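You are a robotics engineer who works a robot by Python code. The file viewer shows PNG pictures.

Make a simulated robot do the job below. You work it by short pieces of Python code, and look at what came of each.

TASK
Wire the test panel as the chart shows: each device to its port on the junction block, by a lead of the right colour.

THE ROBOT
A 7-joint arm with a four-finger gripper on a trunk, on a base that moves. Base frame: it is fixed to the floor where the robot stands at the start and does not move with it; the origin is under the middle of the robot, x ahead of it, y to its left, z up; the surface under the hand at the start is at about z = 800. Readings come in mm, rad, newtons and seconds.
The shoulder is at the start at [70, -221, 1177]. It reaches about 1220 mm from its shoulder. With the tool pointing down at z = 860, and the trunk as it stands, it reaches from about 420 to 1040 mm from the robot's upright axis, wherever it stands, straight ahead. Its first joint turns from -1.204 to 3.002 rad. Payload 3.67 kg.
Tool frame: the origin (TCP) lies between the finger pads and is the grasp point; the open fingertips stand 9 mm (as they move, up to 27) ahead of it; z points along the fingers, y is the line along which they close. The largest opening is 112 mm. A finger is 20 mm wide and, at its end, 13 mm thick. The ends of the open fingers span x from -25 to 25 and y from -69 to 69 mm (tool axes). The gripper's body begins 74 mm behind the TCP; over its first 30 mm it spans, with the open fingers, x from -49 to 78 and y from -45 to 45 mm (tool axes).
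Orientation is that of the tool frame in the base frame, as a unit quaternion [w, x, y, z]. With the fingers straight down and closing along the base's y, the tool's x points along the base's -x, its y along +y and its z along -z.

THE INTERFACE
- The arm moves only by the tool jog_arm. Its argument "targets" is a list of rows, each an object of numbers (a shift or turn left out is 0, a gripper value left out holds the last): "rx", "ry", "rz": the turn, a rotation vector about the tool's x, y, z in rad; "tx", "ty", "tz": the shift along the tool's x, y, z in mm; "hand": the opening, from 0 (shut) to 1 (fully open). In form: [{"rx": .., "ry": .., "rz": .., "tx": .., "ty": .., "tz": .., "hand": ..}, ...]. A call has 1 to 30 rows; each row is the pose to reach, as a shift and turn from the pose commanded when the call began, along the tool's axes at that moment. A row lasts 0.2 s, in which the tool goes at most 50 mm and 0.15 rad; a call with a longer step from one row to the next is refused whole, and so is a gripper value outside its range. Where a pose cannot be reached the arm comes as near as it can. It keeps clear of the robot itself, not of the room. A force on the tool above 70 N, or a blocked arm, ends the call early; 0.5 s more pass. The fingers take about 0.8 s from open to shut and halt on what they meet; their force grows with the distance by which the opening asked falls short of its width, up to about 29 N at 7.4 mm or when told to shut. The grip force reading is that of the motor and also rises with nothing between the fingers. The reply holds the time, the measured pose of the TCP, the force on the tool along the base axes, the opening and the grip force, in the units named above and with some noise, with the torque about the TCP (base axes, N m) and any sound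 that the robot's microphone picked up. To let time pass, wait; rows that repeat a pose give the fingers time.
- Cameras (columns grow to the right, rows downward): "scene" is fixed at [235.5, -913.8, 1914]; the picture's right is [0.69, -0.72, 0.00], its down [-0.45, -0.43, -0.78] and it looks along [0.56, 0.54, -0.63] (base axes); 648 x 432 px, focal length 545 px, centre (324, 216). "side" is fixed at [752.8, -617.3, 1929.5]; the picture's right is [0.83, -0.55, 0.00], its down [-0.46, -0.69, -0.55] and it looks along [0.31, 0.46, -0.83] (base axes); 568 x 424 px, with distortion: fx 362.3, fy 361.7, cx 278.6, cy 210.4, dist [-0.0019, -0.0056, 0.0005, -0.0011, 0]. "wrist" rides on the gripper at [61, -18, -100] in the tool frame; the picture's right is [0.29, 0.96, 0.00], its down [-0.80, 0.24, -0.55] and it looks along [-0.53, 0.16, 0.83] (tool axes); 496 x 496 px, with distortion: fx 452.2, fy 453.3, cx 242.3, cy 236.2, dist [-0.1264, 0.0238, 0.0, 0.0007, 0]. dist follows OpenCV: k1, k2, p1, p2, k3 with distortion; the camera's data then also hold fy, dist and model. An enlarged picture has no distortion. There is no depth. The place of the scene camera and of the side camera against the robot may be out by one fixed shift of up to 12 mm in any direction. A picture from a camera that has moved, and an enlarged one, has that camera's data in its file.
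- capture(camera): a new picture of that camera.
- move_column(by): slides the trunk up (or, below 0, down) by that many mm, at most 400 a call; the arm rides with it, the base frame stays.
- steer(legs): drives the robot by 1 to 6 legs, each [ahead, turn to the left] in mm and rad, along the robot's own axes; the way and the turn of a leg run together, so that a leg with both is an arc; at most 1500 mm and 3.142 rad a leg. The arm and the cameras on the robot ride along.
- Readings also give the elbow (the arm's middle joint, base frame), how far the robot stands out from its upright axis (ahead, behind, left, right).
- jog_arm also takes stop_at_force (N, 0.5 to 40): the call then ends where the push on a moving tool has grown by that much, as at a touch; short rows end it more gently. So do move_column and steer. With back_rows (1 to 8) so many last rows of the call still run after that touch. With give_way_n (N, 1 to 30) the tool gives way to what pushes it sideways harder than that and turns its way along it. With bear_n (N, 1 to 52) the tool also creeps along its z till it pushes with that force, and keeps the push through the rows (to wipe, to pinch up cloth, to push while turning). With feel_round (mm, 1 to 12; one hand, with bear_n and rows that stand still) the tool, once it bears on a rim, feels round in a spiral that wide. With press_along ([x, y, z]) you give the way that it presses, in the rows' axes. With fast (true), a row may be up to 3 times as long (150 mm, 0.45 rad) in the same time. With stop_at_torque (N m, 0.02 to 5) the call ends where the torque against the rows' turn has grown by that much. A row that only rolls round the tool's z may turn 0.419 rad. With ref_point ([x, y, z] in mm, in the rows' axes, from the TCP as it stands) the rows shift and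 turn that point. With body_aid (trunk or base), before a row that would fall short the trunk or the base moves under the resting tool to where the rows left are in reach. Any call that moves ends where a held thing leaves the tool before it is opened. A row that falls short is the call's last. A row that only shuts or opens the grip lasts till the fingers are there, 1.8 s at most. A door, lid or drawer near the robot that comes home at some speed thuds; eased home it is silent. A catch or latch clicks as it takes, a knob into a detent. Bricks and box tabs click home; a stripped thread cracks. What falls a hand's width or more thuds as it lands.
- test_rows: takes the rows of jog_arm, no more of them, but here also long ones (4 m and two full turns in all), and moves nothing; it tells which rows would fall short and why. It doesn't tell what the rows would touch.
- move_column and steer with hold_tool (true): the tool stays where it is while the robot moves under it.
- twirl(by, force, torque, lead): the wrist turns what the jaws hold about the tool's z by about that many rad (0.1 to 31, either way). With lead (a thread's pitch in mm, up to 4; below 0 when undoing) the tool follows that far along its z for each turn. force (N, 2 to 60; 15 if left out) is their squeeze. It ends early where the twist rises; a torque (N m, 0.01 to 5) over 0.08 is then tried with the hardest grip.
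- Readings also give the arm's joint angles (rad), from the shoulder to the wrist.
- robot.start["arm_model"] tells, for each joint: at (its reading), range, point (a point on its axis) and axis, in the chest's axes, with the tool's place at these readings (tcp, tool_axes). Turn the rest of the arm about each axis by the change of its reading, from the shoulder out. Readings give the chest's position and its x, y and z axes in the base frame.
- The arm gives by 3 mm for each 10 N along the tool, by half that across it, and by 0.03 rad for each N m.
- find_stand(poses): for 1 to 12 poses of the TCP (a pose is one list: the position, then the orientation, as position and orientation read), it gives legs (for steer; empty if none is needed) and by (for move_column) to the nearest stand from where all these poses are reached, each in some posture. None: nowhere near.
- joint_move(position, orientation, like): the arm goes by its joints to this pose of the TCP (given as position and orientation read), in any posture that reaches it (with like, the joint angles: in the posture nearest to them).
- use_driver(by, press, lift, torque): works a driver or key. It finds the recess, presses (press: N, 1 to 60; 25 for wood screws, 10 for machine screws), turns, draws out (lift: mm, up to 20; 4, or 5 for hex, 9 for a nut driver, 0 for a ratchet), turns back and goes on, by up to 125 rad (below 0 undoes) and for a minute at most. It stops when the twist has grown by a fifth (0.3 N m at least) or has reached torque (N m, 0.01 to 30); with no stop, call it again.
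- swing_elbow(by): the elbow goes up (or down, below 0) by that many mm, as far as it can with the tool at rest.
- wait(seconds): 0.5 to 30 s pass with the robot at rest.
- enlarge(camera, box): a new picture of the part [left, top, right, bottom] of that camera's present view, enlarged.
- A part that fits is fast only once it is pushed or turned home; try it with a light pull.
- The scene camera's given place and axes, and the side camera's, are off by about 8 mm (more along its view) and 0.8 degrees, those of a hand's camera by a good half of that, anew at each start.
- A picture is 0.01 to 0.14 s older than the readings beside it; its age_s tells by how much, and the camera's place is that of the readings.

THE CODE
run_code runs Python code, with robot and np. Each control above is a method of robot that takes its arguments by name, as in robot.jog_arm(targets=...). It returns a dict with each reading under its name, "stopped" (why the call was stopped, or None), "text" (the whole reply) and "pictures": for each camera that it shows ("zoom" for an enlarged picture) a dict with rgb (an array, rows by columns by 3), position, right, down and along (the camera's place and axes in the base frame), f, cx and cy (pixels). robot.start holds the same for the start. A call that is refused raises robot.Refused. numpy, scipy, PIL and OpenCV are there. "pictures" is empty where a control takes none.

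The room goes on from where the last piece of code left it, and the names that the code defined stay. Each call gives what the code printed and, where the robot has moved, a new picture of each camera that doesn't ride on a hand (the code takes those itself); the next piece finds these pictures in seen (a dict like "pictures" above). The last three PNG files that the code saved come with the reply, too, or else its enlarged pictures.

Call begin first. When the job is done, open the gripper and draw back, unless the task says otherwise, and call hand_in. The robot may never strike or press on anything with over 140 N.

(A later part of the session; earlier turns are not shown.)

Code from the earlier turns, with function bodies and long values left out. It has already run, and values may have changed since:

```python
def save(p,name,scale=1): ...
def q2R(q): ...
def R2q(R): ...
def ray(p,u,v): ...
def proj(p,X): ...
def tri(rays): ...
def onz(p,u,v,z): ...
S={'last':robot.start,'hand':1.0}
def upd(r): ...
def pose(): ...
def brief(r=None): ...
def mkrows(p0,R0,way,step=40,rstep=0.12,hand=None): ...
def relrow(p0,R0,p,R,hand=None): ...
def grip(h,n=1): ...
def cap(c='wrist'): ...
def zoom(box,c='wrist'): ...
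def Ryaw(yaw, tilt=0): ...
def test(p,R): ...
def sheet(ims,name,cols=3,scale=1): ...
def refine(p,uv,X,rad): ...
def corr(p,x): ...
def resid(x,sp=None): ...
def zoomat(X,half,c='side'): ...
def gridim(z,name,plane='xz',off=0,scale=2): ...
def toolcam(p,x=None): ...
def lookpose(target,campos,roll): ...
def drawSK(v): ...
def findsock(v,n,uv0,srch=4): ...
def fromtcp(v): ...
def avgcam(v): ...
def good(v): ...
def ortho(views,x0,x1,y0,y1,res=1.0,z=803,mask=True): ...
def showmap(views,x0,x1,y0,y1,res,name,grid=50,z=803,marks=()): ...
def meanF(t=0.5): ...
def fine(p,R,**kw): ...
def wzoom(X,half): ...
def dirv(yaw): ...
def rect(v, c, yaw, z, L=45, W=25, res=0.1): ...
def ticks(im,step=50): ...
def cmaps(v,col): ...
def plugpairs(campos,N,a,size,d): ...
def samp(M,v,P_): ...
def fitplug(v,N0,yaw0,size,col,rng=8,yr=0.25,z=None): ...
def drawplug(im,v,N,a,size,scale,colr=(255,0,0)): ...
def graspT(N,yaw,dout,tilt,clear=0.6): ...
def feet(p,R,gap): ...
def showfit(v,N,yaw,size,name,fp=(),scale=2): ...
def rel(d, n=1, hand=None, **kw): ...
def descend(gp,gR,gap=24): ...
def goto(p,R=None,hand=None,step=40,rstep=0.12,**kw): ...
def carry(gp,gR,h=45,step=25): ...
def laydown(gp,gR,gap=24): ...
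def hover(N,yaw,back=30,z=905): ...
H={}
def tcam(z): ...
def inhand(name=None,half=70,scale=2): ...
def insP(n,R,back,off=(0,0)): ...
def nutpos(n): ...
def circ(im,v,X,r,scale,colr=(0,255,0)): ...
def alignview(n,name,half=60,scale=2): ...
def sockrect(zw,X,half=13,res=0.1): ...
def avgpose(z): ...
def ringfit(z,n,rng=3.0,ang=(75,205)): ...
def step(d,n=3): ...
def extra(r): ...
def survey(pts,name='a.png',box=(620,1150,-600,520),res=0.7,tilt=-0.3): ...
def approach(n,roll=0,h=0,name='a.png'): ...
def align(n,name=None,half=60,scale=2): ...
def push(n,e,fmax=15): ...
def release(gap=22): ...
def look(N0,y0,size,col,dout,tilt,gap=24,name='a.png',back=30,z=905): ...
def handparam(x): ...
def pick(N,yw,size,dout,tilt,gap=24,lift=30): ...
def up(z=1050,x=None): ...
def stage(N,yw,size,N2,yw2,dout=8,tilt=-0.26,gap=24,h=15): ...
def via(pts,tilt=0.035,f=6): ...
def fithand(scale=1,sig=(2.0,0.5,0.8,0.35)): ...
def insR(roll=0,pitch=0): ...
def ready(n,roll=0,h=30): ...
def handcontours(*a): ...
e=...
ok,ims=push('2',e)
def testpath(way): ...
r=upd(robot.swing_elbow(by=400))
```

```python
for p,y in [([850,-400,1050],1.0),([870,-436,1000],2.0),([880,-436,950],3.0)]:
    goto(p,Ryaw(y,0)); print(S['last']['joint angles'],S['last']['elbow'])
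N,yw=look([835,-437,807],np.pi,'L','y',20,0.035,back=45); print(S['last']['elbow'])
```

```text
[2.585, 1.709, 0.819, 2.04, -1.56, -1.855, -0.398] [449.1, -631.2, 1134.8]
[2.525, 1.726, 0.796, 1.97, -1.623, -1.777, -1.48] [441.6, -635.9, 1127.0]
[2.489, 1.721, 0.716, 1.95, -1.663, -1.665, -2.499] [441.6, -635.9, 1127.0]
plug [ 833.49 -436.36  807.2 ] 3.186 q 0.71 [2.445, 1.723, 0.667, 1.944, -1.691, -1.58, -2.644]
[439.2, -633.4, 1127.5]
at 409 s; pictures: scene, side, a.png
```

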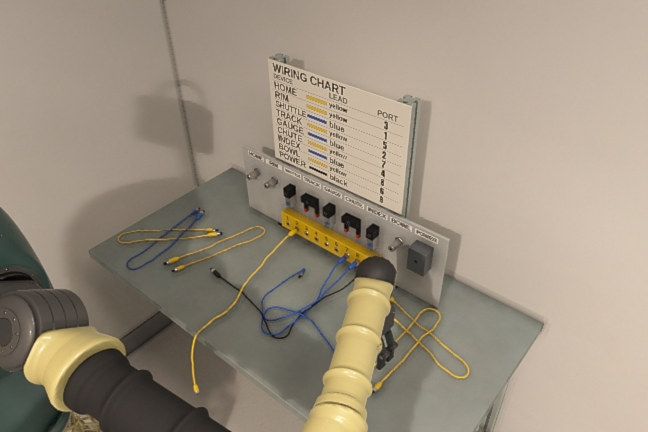

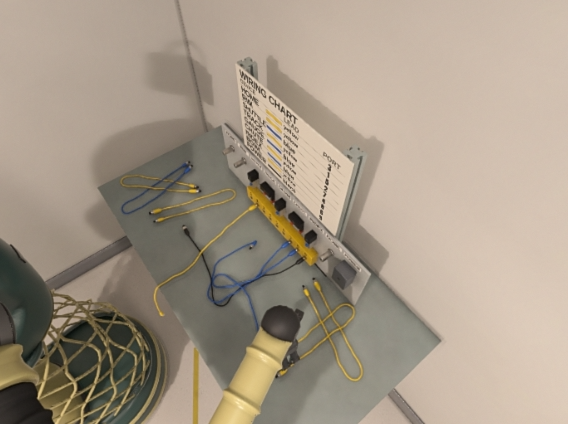

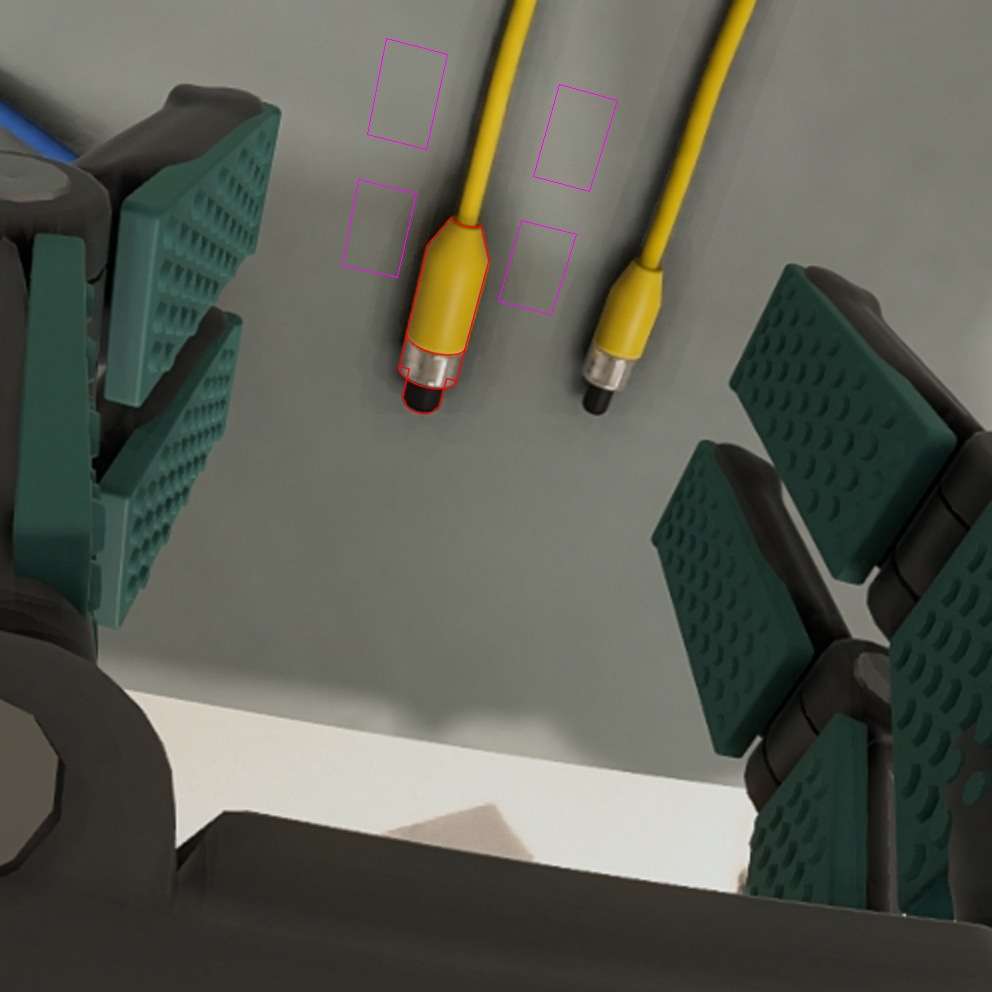

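```python
if pick(N,yw,'L',20,0.035,lift=60):
    via([([840,-380,950],2.4),([860,-280,980],1.6)]); print(S['last']['joint angles'],S['last']['elbow'])
```

```text
down: off [-0.98  0.3   0.14] F [-1.7, 0.2, 1.6] touch
t 413.3 p [ 879.7 -434.6  827.7] F [ 0.2 -0.3  0.3] T [ 0.01 -0.01 -0.01] gap 14.2 gf 28.7 stop None
t 415.2 p [ 879.4 -433.7  888.4] F [ 0.4 -0.1 -0.2] T [ 0.01 -0.02  0.01] gap 14.2 gf 29.0 stop None
t 424.3 p [ 859.5 -280.1  981.8] F [ 0.2  0.2 -0.7] T [0.01 0.01 0.  ] gap 14.2 gf 28.9 stop None
[2.423, 1.508, 0.737, 2.138, -1.494, -1.538, -0.773] [508.6, -619.4, 1208.2]
at 424 s; pictures: scene, side
```

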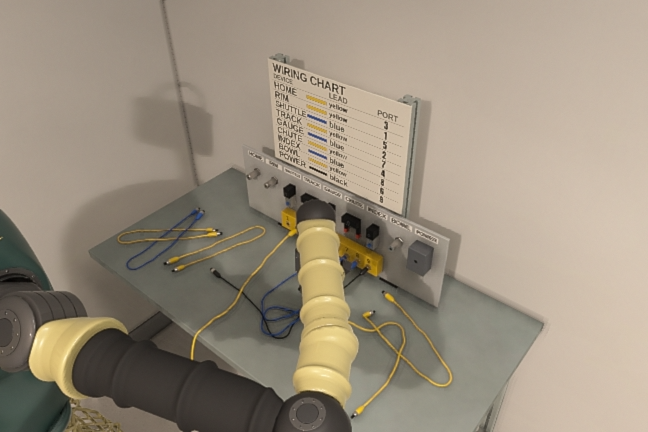

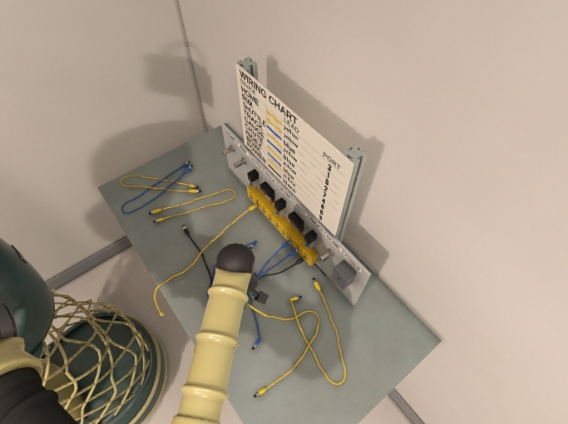

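```python
e=None
if via([([930,-130,970],0.8),([980,-70,950],0.2)]): e=ready('4',-0.17,25)
print(S['last']['elbow'])
```

```text
t 435.9 p [980.7 -69.1 950.4] F [ 0.   0.2 -0.3] T [-0.02  0.02 -0.01] gap 14.2 gf 28.6 stop None
F [-0.31 -0.29  0.03] [-14.61  -2.63  -0.53] [2.042, 0.684, 0.707, 1.73, -1.386, -1.124, 1.014]
in hand [-1.11  0.1  -0.37 -0.02] [-44.22   0.38  22.2 ] [-99.94   1.06   3.44] -2.91
socket vs model [-0.   -0.08 -0.03] nose->socket [ 6.57  2.5  -0.17] q 4.47
[781.7, -342.3, 1347.7]
at 442 s; pictures: scene, side, a.png
```

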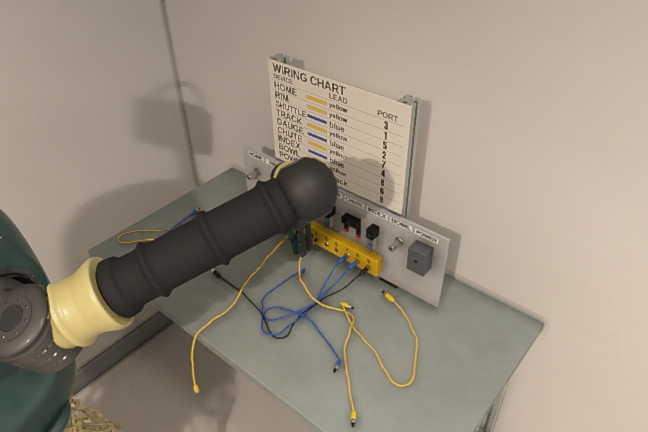

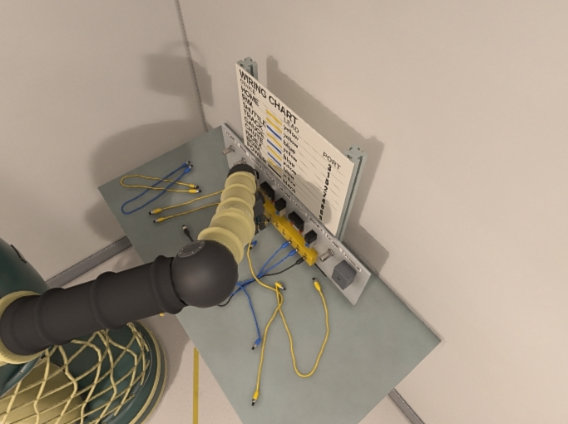

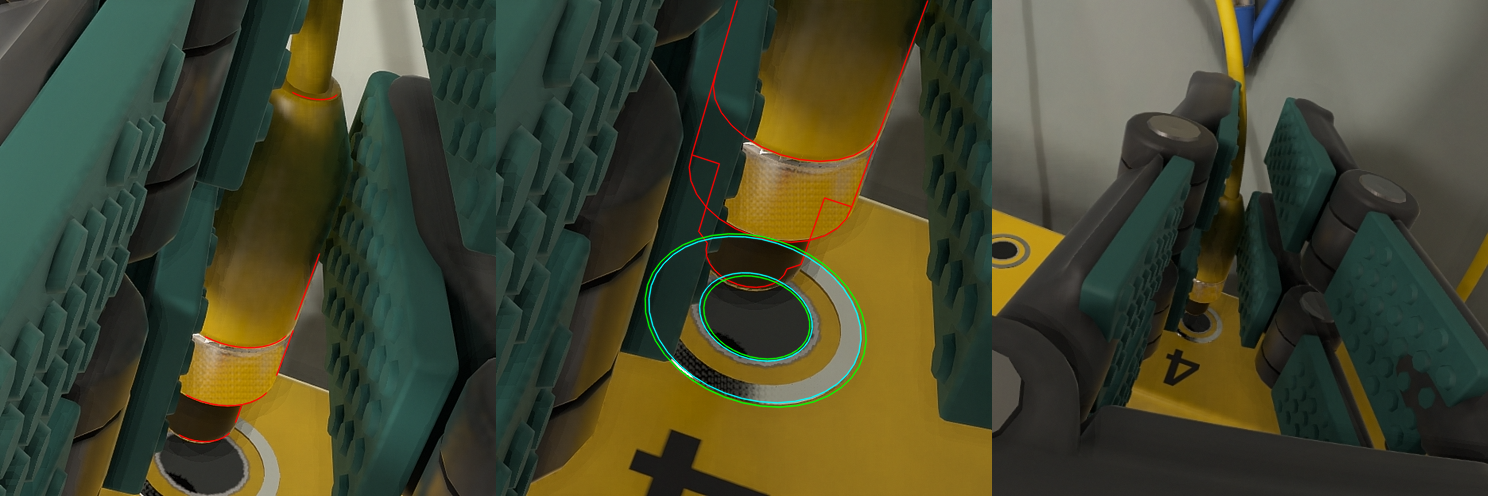

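```python
ok,ims=push('4',e); sheet(ims,'a.png',3)
if ok:
    release(); up()
    r=upd(robot.swing_elbow(by=250)); print(r['elbow'],r['joint angles'],r['stopped'])
    TV=survey([[830,-180,1130],[840,-430,1130]],box=(660,1180,-680,100),res=0.55,tilt=-0.3,name='b.png'); print(S['last']['joint angles'],S['last']['elbow'])
```

```text
socket vs model [ 0.   -0.55  0.26] nose->socket [2.71 0.13 0.03] q 4.78
-10.3:-0/0/-0 | -7.6:-0/-1/0 | -6.7:-1/-1/1 | -6.9:-3/-1/1 | -7.0:-5/-0/2 | -4.0:-6/-1/1 | -3.8:-8/-1/0 | -3.4:-9/-0/-0 | -0.0:-9/-0/1 | 0.2:-9/-0/2 snap | 0.9:-12/0/-1 | 0.9:-14/-1/-1
pull 0.9:-12/-0/-1 | 0.9:-7/0/-1 | 0.9:-2/-1/1 | 1.5:1/-1/1 | 1.5:4/-0/-1
held True [ 2.18 -0.23 -0.76]
t 460.6 p [1015.2  -47.8  937.3] F [-0.9  0.   0. ] T [ 0.04 -0.02  0.02] gap 21.7 gf 0.2 stop None
[645.5, -125.3, 1605.2] [2.599, 0.134, 0.059, 1.89, -0.475, -0.757, 0.49] None
[2.892, 0.428, -0.574, 1.836, -0.293, -1.173, -0.072] [531.2, -321.2, 1623.4]
at 474 s; pictures: scene, side, a.png, b.png
```

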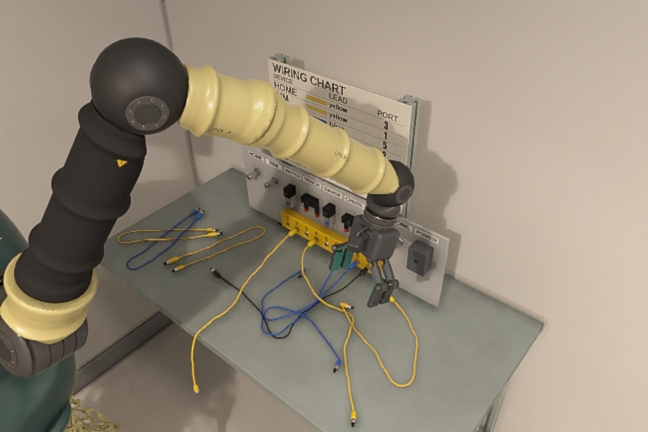

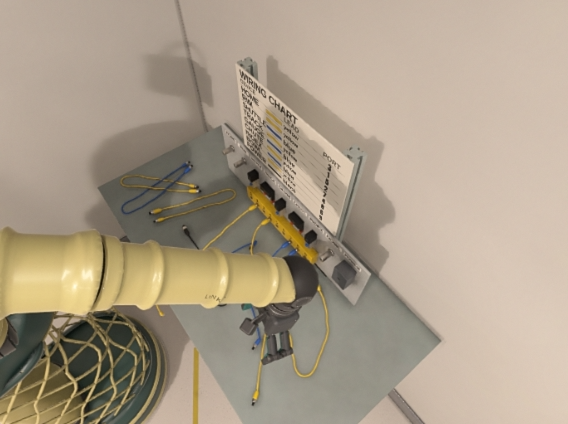

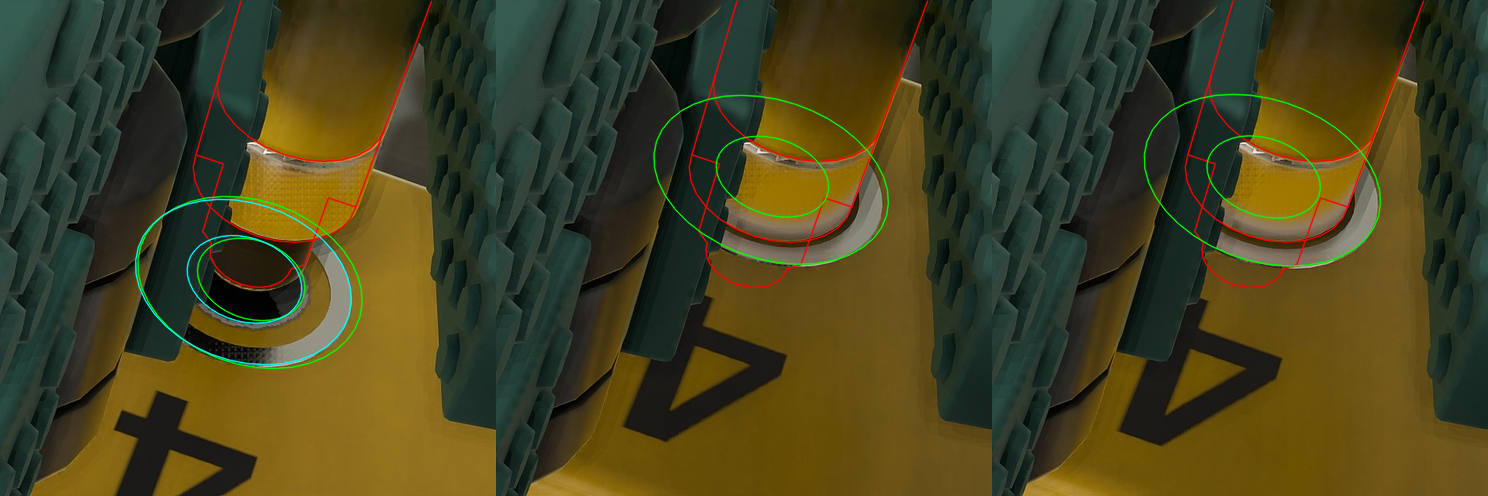

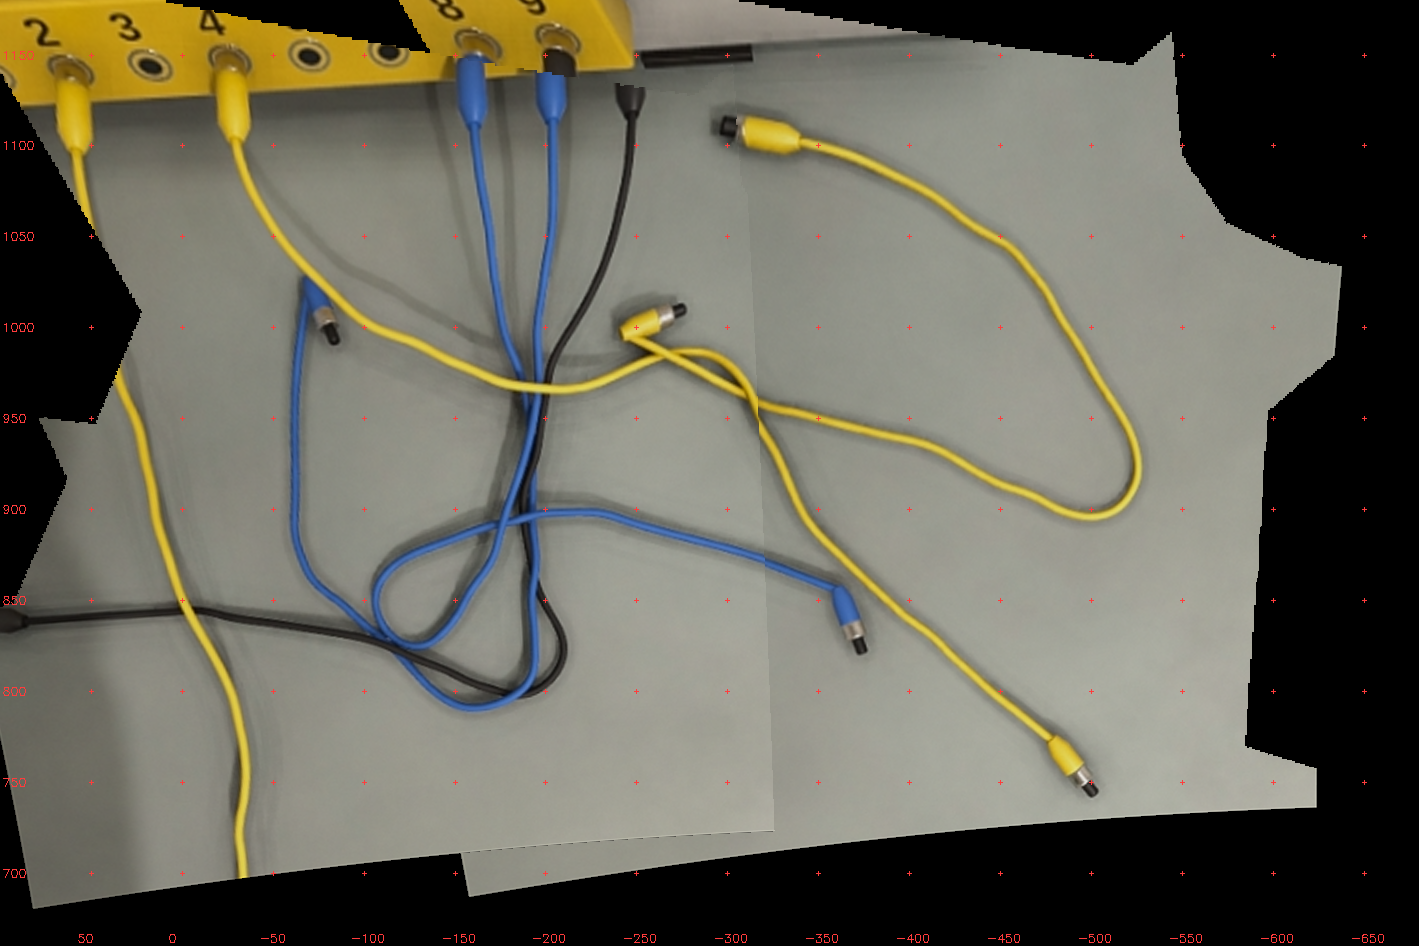

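```python
def cabT(c,yaw): return np.array([c[0],c[1],827.6]),Ryaw(yaw,0)
def lookcab(c,yaw,gap=30,name='a.png',span=110):
    c=np.array([c[0],c[1],802.]); pp=c-dirv(yaw)*5; pp[2]=925
    fine(pp,Ryaw(yaw,0),hand=1); upd(robot.wait(seconds=0.5)); v=good(cap()); H['v']=v
    showmap([v],c[0]-span,c[0]+span,c[1]-span,c[1]+span,0.25,name,grid=20,z=802,marks=feet(*cabT(c,yaw),gap)); return v
goto([880,-500,1000],Ryaw(-0.8,0))
lookcab([908,-513],-0.8,36); print(S['last']['joint angles'],S['last']['elbow'])
```

```text
[2.538, 0.515, -0.665, 1.787, 0.058, -0.588, 0.157] [668.0, -332.0, 1526.9]
at 479 s; pictures: scene, side, a.png
```

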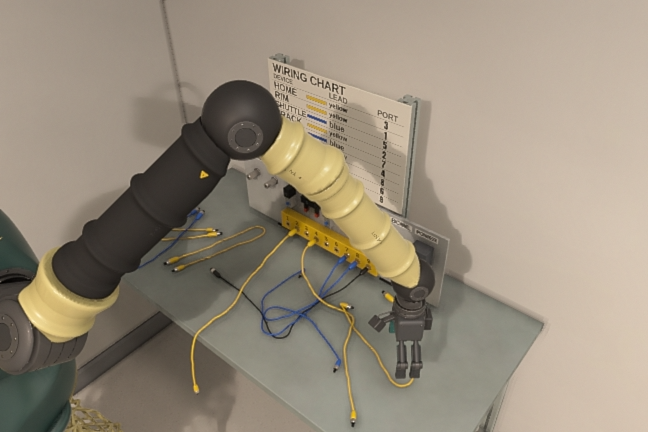

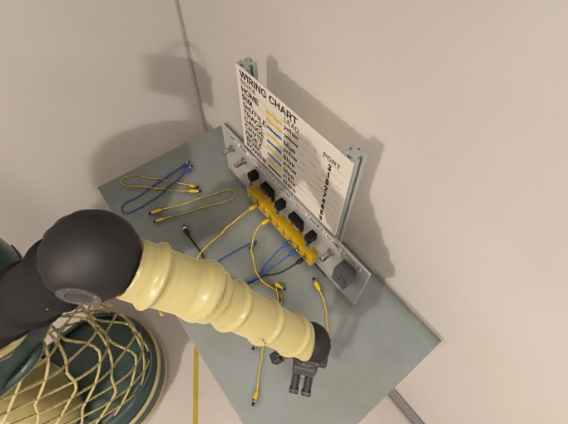

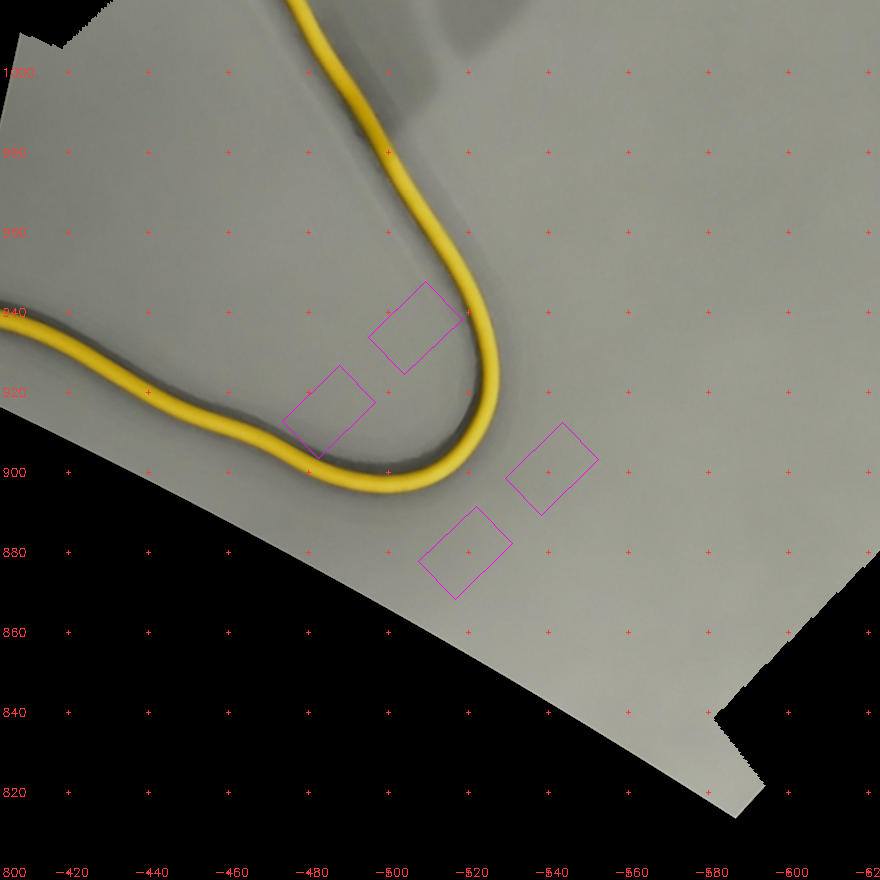

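```python
def grabcab(c,yaw,gap=24):
    gp,gR=cabT(c,yaw); off=descend(gp,gR,gap)
    if off[2]>1.6: print('fingers stand on something'); rel([0,0,30],3); return False
    grip(0); brief(); return S['last']['finger_gap']>1.0
if grabcab([911,-511],-0.8,40):
    rel([0,0,6],2)
    r=goto([835,-580,836],Ryaw(-0.8,0),step=5,stop_at_force=3); brief()
save(cap(),'a.png',1.5)
```

```text
down: off [ 0.2 -1.5  0.2] F [-0.1, -0.4, -0.1] touch
t 483.6 p [ 911.4 -512.9  828. ] F [ 0.7  0.1 -0.5] T [ 0.   -0.03  0.01] gap 3.2 gf 28.7 stop None
t 489.1 p [ 834.5 -580.4  836.7] F [ 0.7  0.4 -0.1] T [0.01 0.   0.  ] gap 3.2 gf 29.2 stop None
at 489 s; pictures: scene, side, a.png
```

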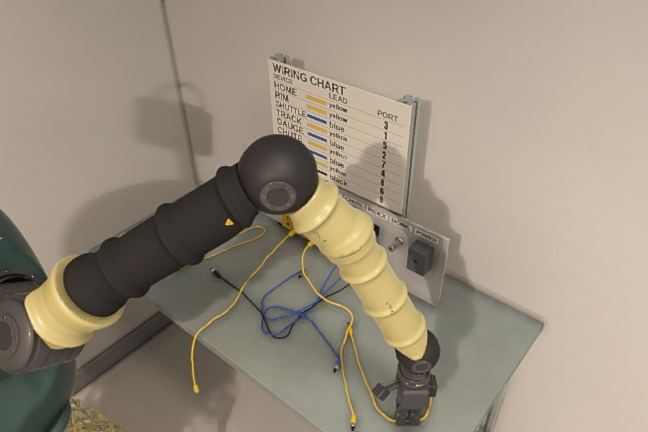

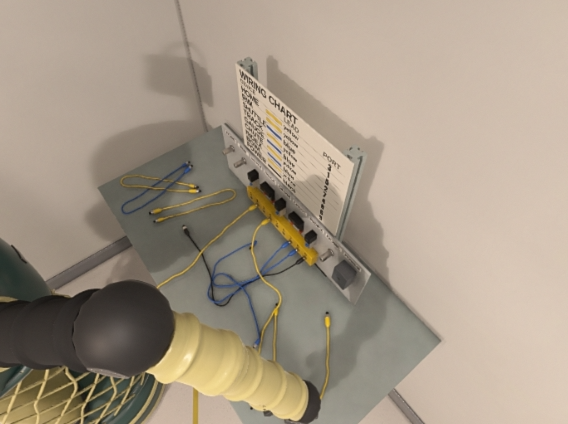

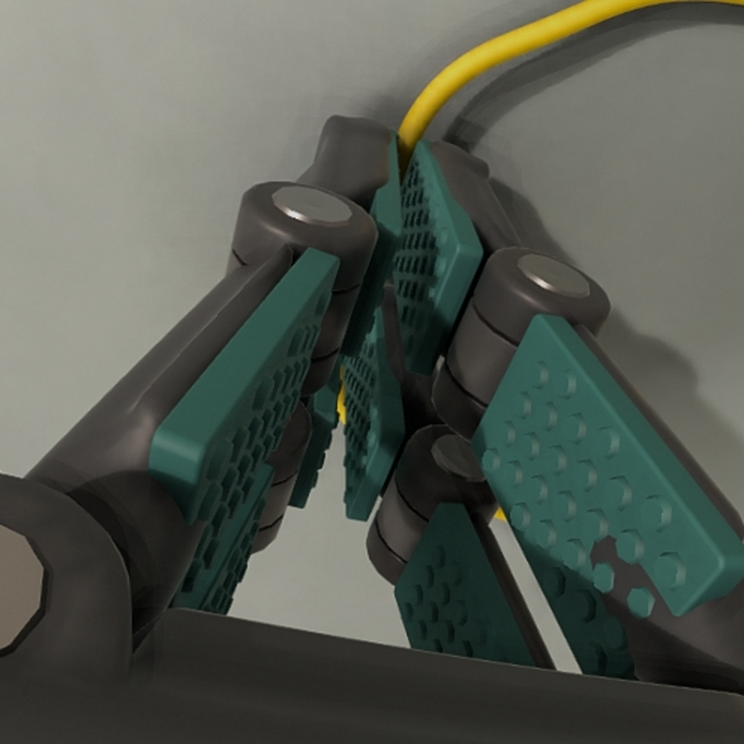

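```python
r=goto([830,-635,836],Ryaw(-0.8,0),step=5,stop_at_force=3); brief()
rel([0,0,-6],2); grip(30/112,2); rel([0,0,50],4); up()
TV=survey([[840,-430,1130]],box=(660,1180,-720,-100),res=0.55,tilt=-0.3,name='b.png'); print(S['last']['joint angles'],S['last']['elbow'])
```

```text
t 491.7 p [ 829.3 -635.6  835.9] F [ 0.3 -0.7  0.9] T [-0.01 -0.01  0.02] gap 3.2 gf 28.9 stop None
[2.784, 0.283, -0.684, 1.838, -0.082, -1.133, -0.269] [568.9, -244.0, 1633.3]
at 505 s; pictures: scene, side, b.png
```

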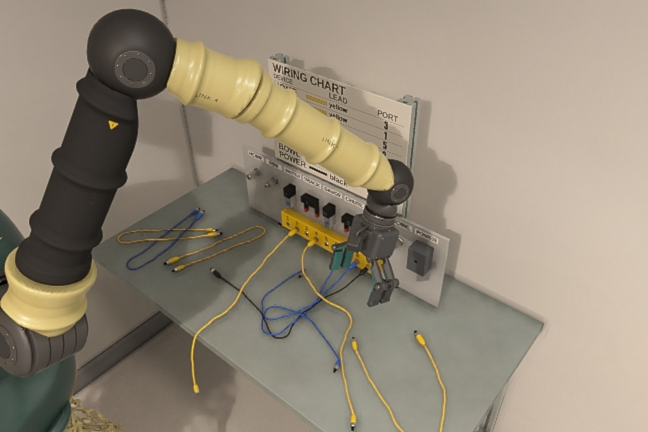

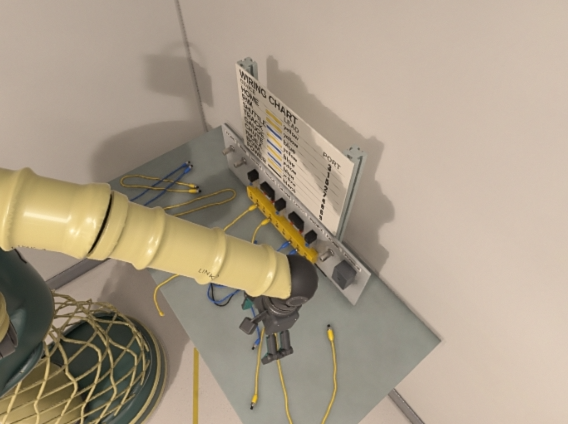

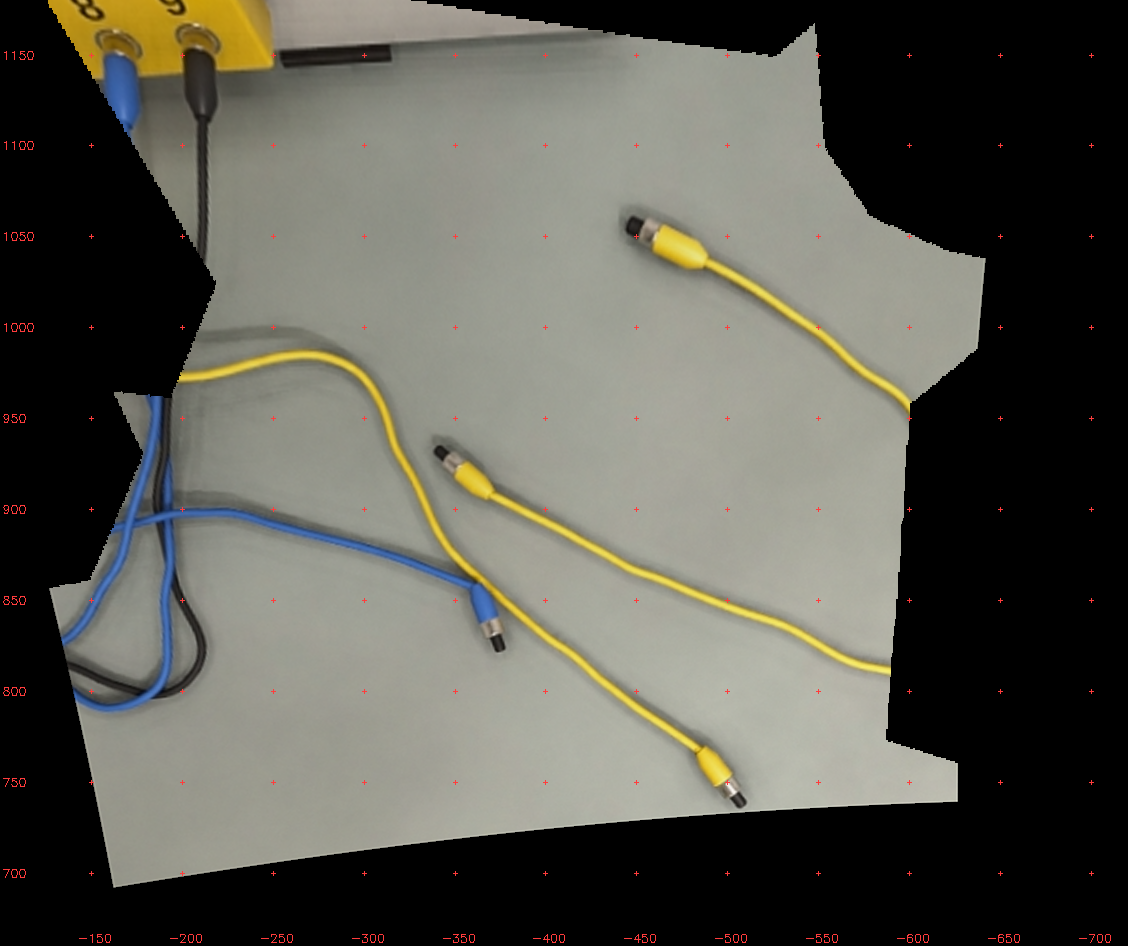

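```python
y0=np.arctan2(36,17)
goto([1000,-490,1000],Ryaw(y0,0),hand=60/112)
N,yw=look([1053,-453,807],y0,'L','y',20,0.035,back=45); print(S['last']['elbow'])
```

```text
plug [1051.42 -452.48  807.2 ] 1.111 q 0.83 [2.454, 0.78, -0.251, 1.482, -0.538, -0.799, -1.257]
[673.1, -431.0, 1438.0]
at 510 s; pictures: scene, side, a.png
```

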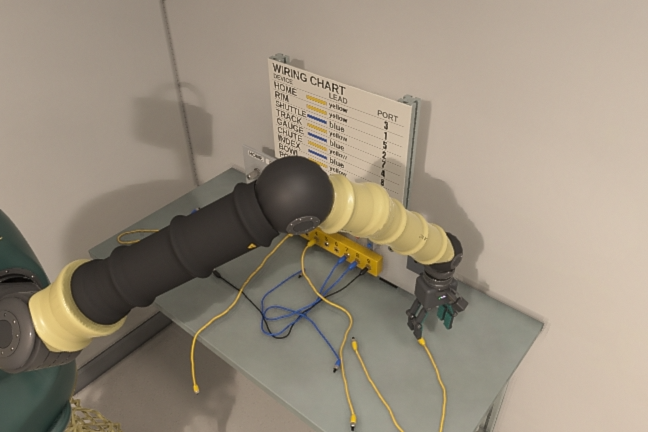

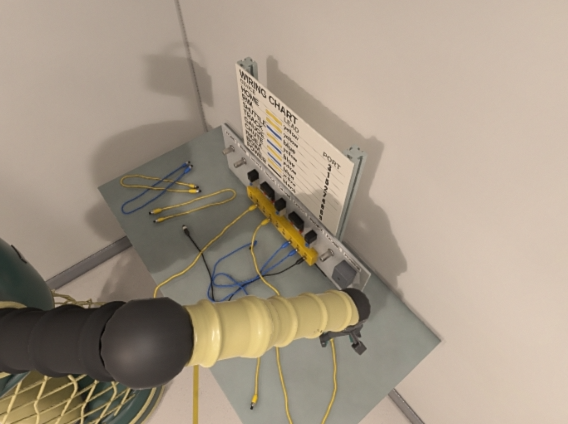

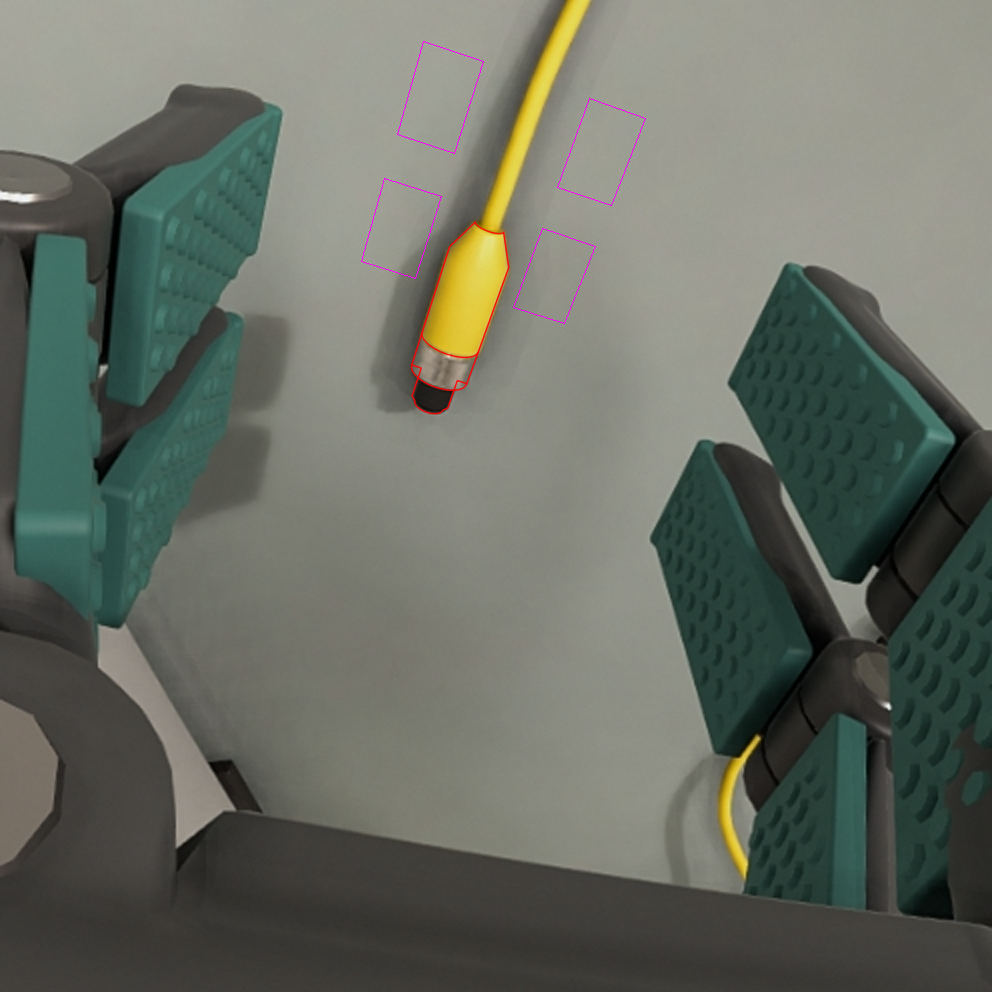

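```python
e=None
if pick(N,yw,'L',20,0.035,lift=60):
    if via([([985,-420,940],1.1),([985,-250,945],0.9),([990,-140,945],0.3)]): e=ready('6',0.17,35)
print(S['last']['elbow'])
```

```text
down: off [-1.42 -0.17 -0.56] F [-0.4, 0.0, 0.5] touch
t 514.7 p [1029.7 -494.   828.1] F [ 0.2  0.8 -0.2] T [ 0.02 -0.01 -0.01] gap 13.9 gf 28.8 stop None
t 516.7 p [1030.1 -494.   889. ] F [-0.4 -0.1  0.4] T [-0.04 -0.02  0.02] gap 13.9 gf 28.8 stop None
t 535.2 p [ 988.6 -138.6  944.7] F [-0.5  0.6 -0.2] T [0.   0.02 0.03] gap 14.2 gf 29.1 stop None
F [-0.16 -0.13  0.19] [-17.37  -0.16   0.09] [2.311, 0.305, -0.105, 1.733, 0.089, -0.532, -0.208]
in hand [-0.8   0.06  0.22 -0.05] [-44.84  -0.1   22.21] [-99.94  -0.63   3.37] -2.89
socket vs model [ 0.    0.19 -0.15] nose->socket [ 8.88  0.72 -0.19] q 4.75
[754.6, -193.4, 1490.4]
at 541 s; pictures: scene, side, a.png
```

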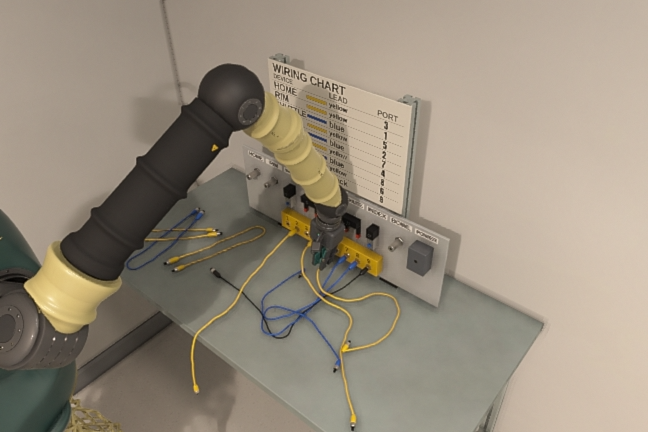

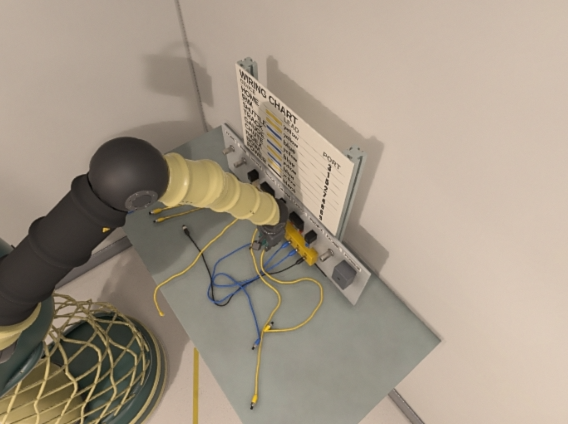

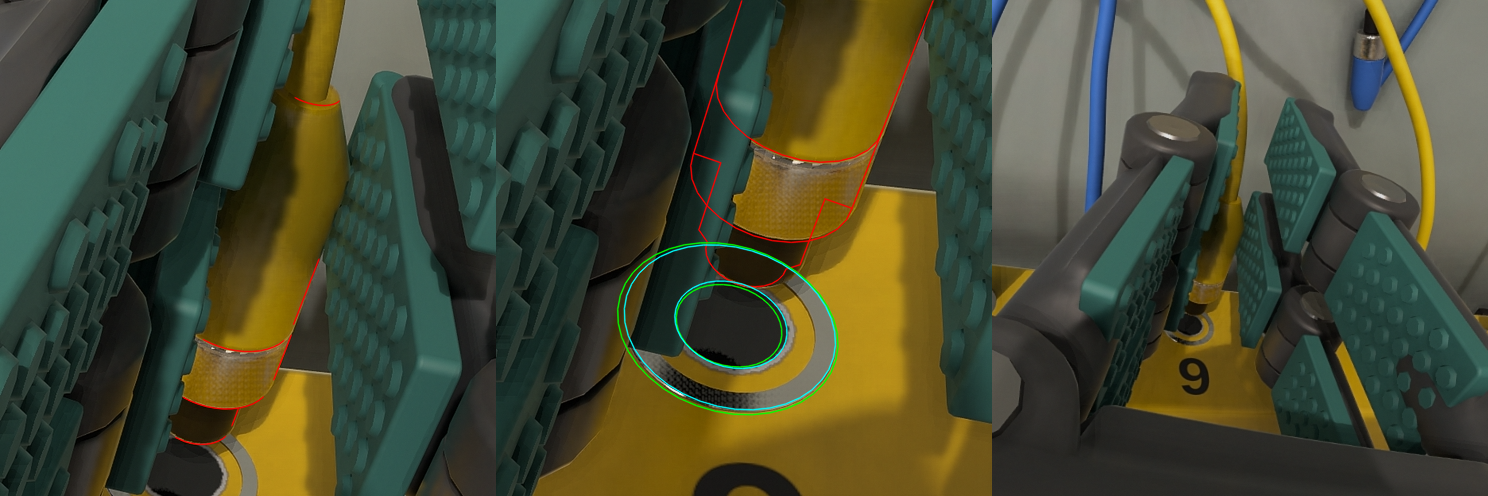

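```python
ok,ims=push('6',e); sheet(ims,'a.png',3)
if ok:
    release(); up()
    TV=survey([[820,-330,1150],[800,-50,1150],[800,250,1150]],box=(620,1150,-600,520),res=0.65,tilt=-0.32,name='b.png'); print(S['last']['joint angles'],S['last']['elbow'])
```

```text
socket vs model [-0.   -0.26  0.74] nose->socket [ 3.3  -1.02  0.12] q 4.79
-10.5:0/-0/0 | -6.9:-1/-0/1 | -7.5:-2/-0/-1 | -7.4:-4/-0/-1 | -7.1:-6/-1/-1 | -5.3:-6/-1/-1 | -4.1:-8/-1/-1 | -2.6:-11/-0/0 | -1.0:-9/-2/1 snap | 0.2:-9/-1/-0 | 0.3:-13/-2/0
pull 0.3:-11/-1/-1 | 0.3:-7/-1/-1 | 0.3:-3/-1/-1 | 0.3:1/-1/-1 | 0.2:4/-0/-3
held True [ 0.16  1.05 -3.75]
t 558.8 p [1016.4 -135.8  938.8] F [ 0.  -0.8 -0.6] T [ 0.01 -0.01 -0.01] gap 21.6 gf 0.1 stop None
[2.733, -0.157, 0.335, 1.836, 0.258, -1.117, 0.651] [547.4, 20.1, 1638.6]
at 573 s; pictures: scene, side, a.png, b.png
```

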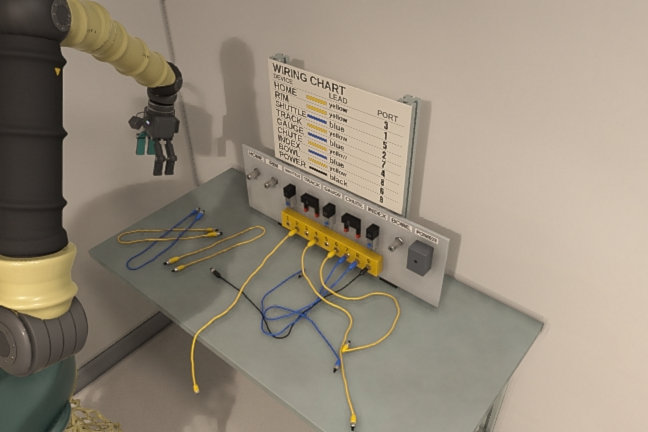

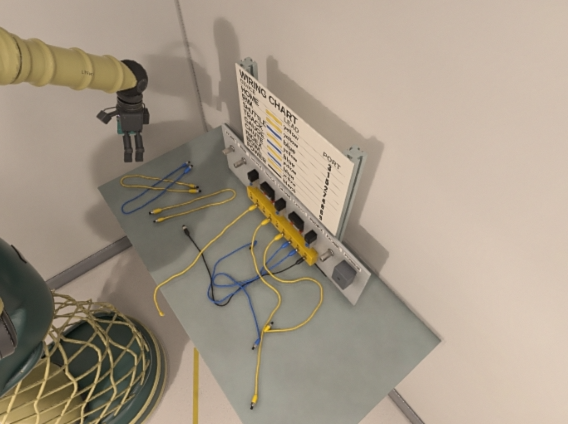

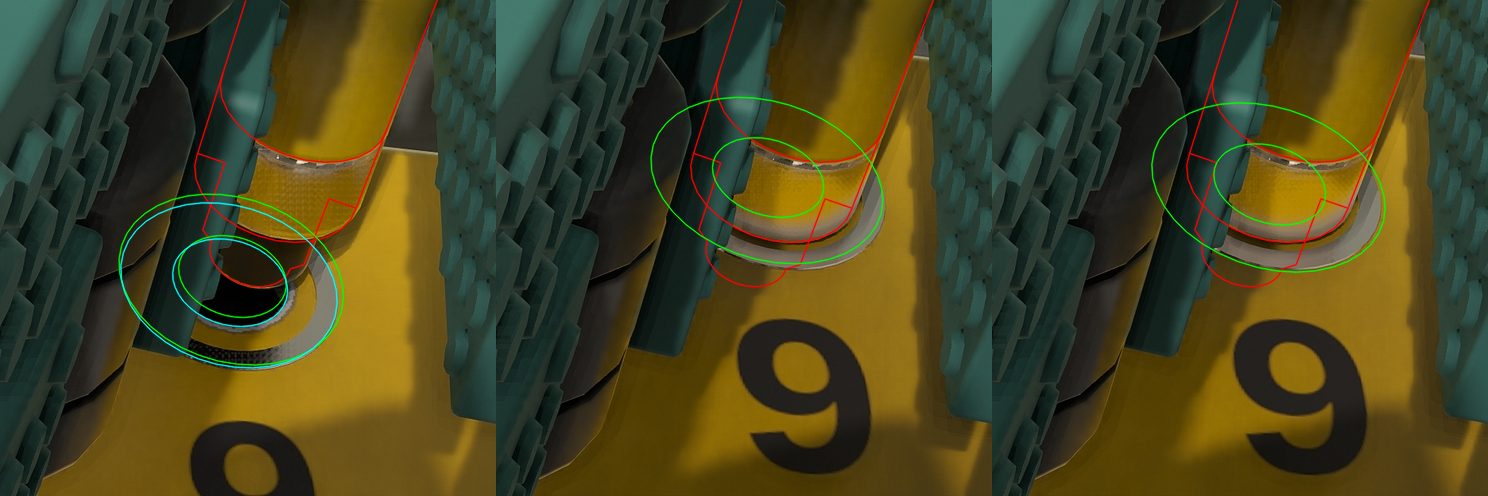

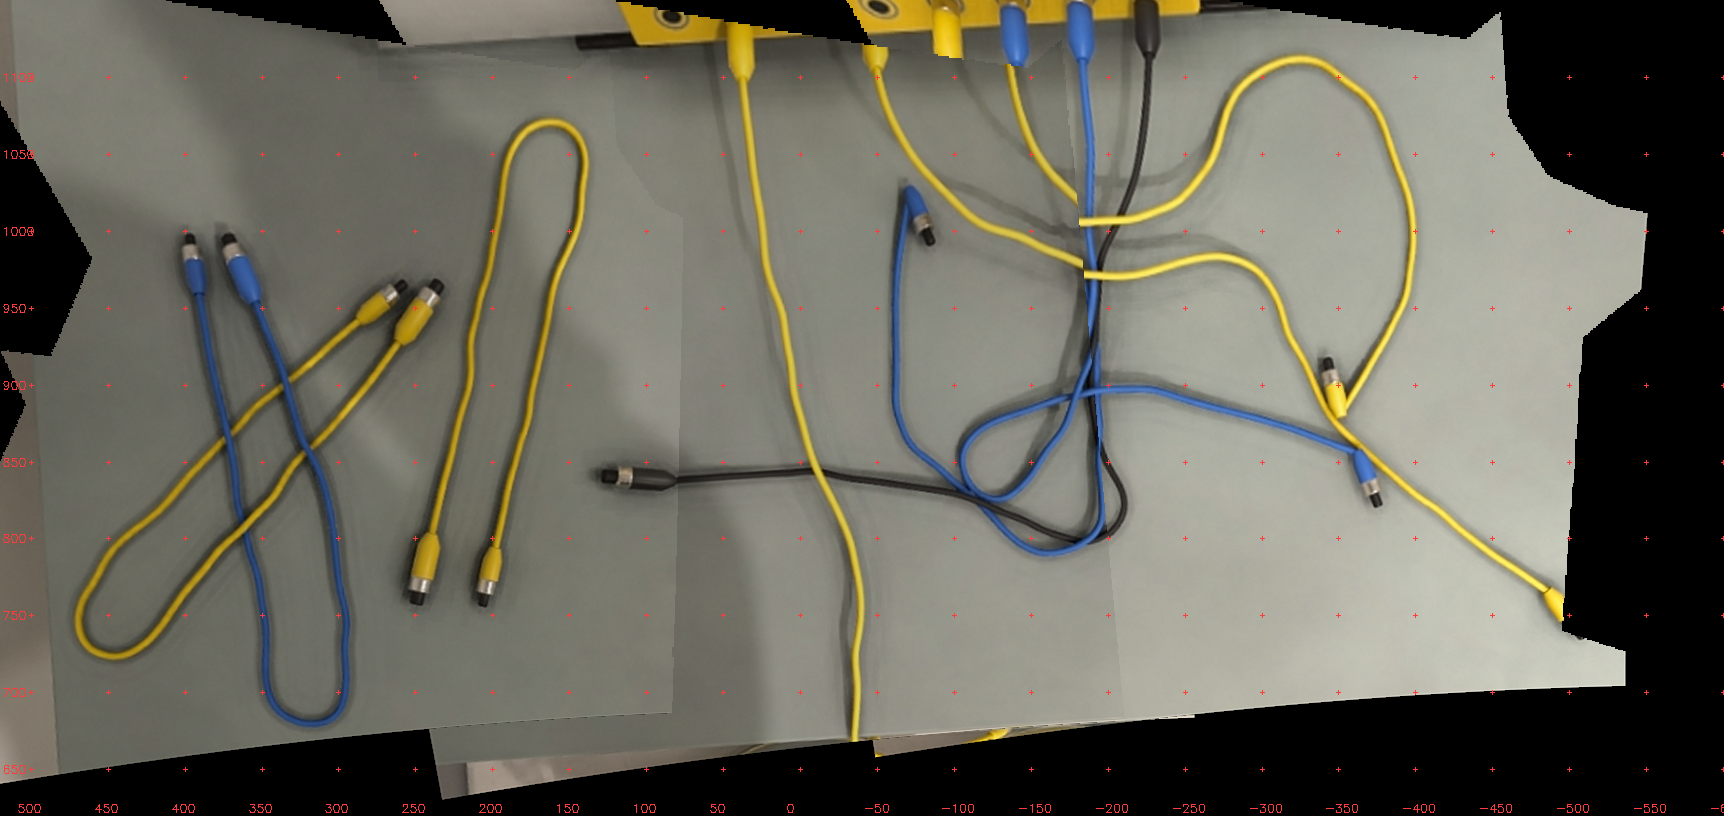

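```python
y0=np.radians(170)
for yy in (y0,y0-2*np.pi):
    print(yy,testpath([([810,240,1050],Ryaw(yy/3,0)),([810,240,1000],Ryaw(yy*2/3,0)),([810,240,905],Ryaw(yy,0)),([810,240,828],Ryaw(yy,0.035))]))
```

```text
2.9670597283903604 would fall short: row 3, 4 (row 3: the arm would meet the robot's body; short by 14.0 mm and 0.785 rad; another posture of the arm reaches the last pose; with body_aid the robot looks for a place from which the rows are in reach)
-3.316125578789226 would fall short: row 3, 4 (row 3: the arm would meet the robot's body; short by 80.0 mm and 0.942 rad; another posture of the arm reaches the last pose; with body_aid the robot looks for a place from which the rows are in reach)
at 573 s; pictures: scene, side
```

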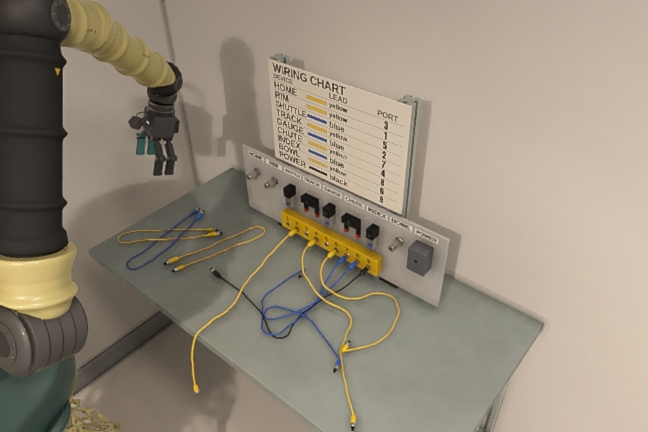

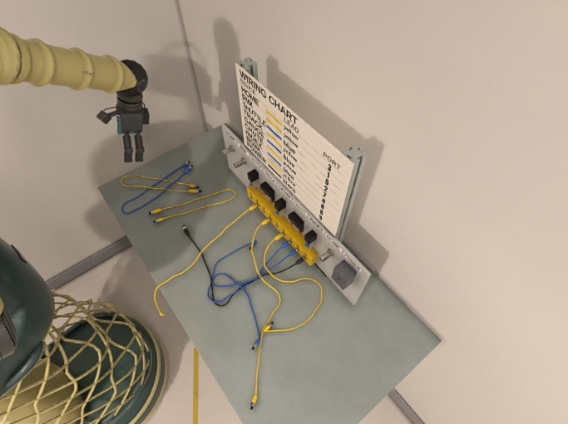

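```python
goto([820,230,1030],Ryaw(0,0),hand=70/112); print(S['last']['joint angles'],S['last']['elbow'])
r=upd(robot.swing_elbow(by=-130)); print(r['elbow'],r['joint angles'],r['stopped'])
for yy in (y0,y0-2*np.pi):
    print(yy,testpath([([810,240,1020],Ryaw(yy/3,0)),([810,240,1000],Ryaw(yy*2/3,0)),([810,240,905],Ryaw(yy,0)),([810,240,828],Ryaw(yy,0.035))]))
```

```text
[2.674, -0.209, 0.361, 2.002, 0.026, -0.628, 0.616] [562.4, 50.3, 1617.0]
[754.8, -182.0, 1491.2] [2.279, 0.34, 0.901, 2.002, -1.038, -1.012, 1.496] None
2.9670597283903604 every row is in reach
-3.316125578789226 every row is in reach
at 576 s; pictures: scene, side
```

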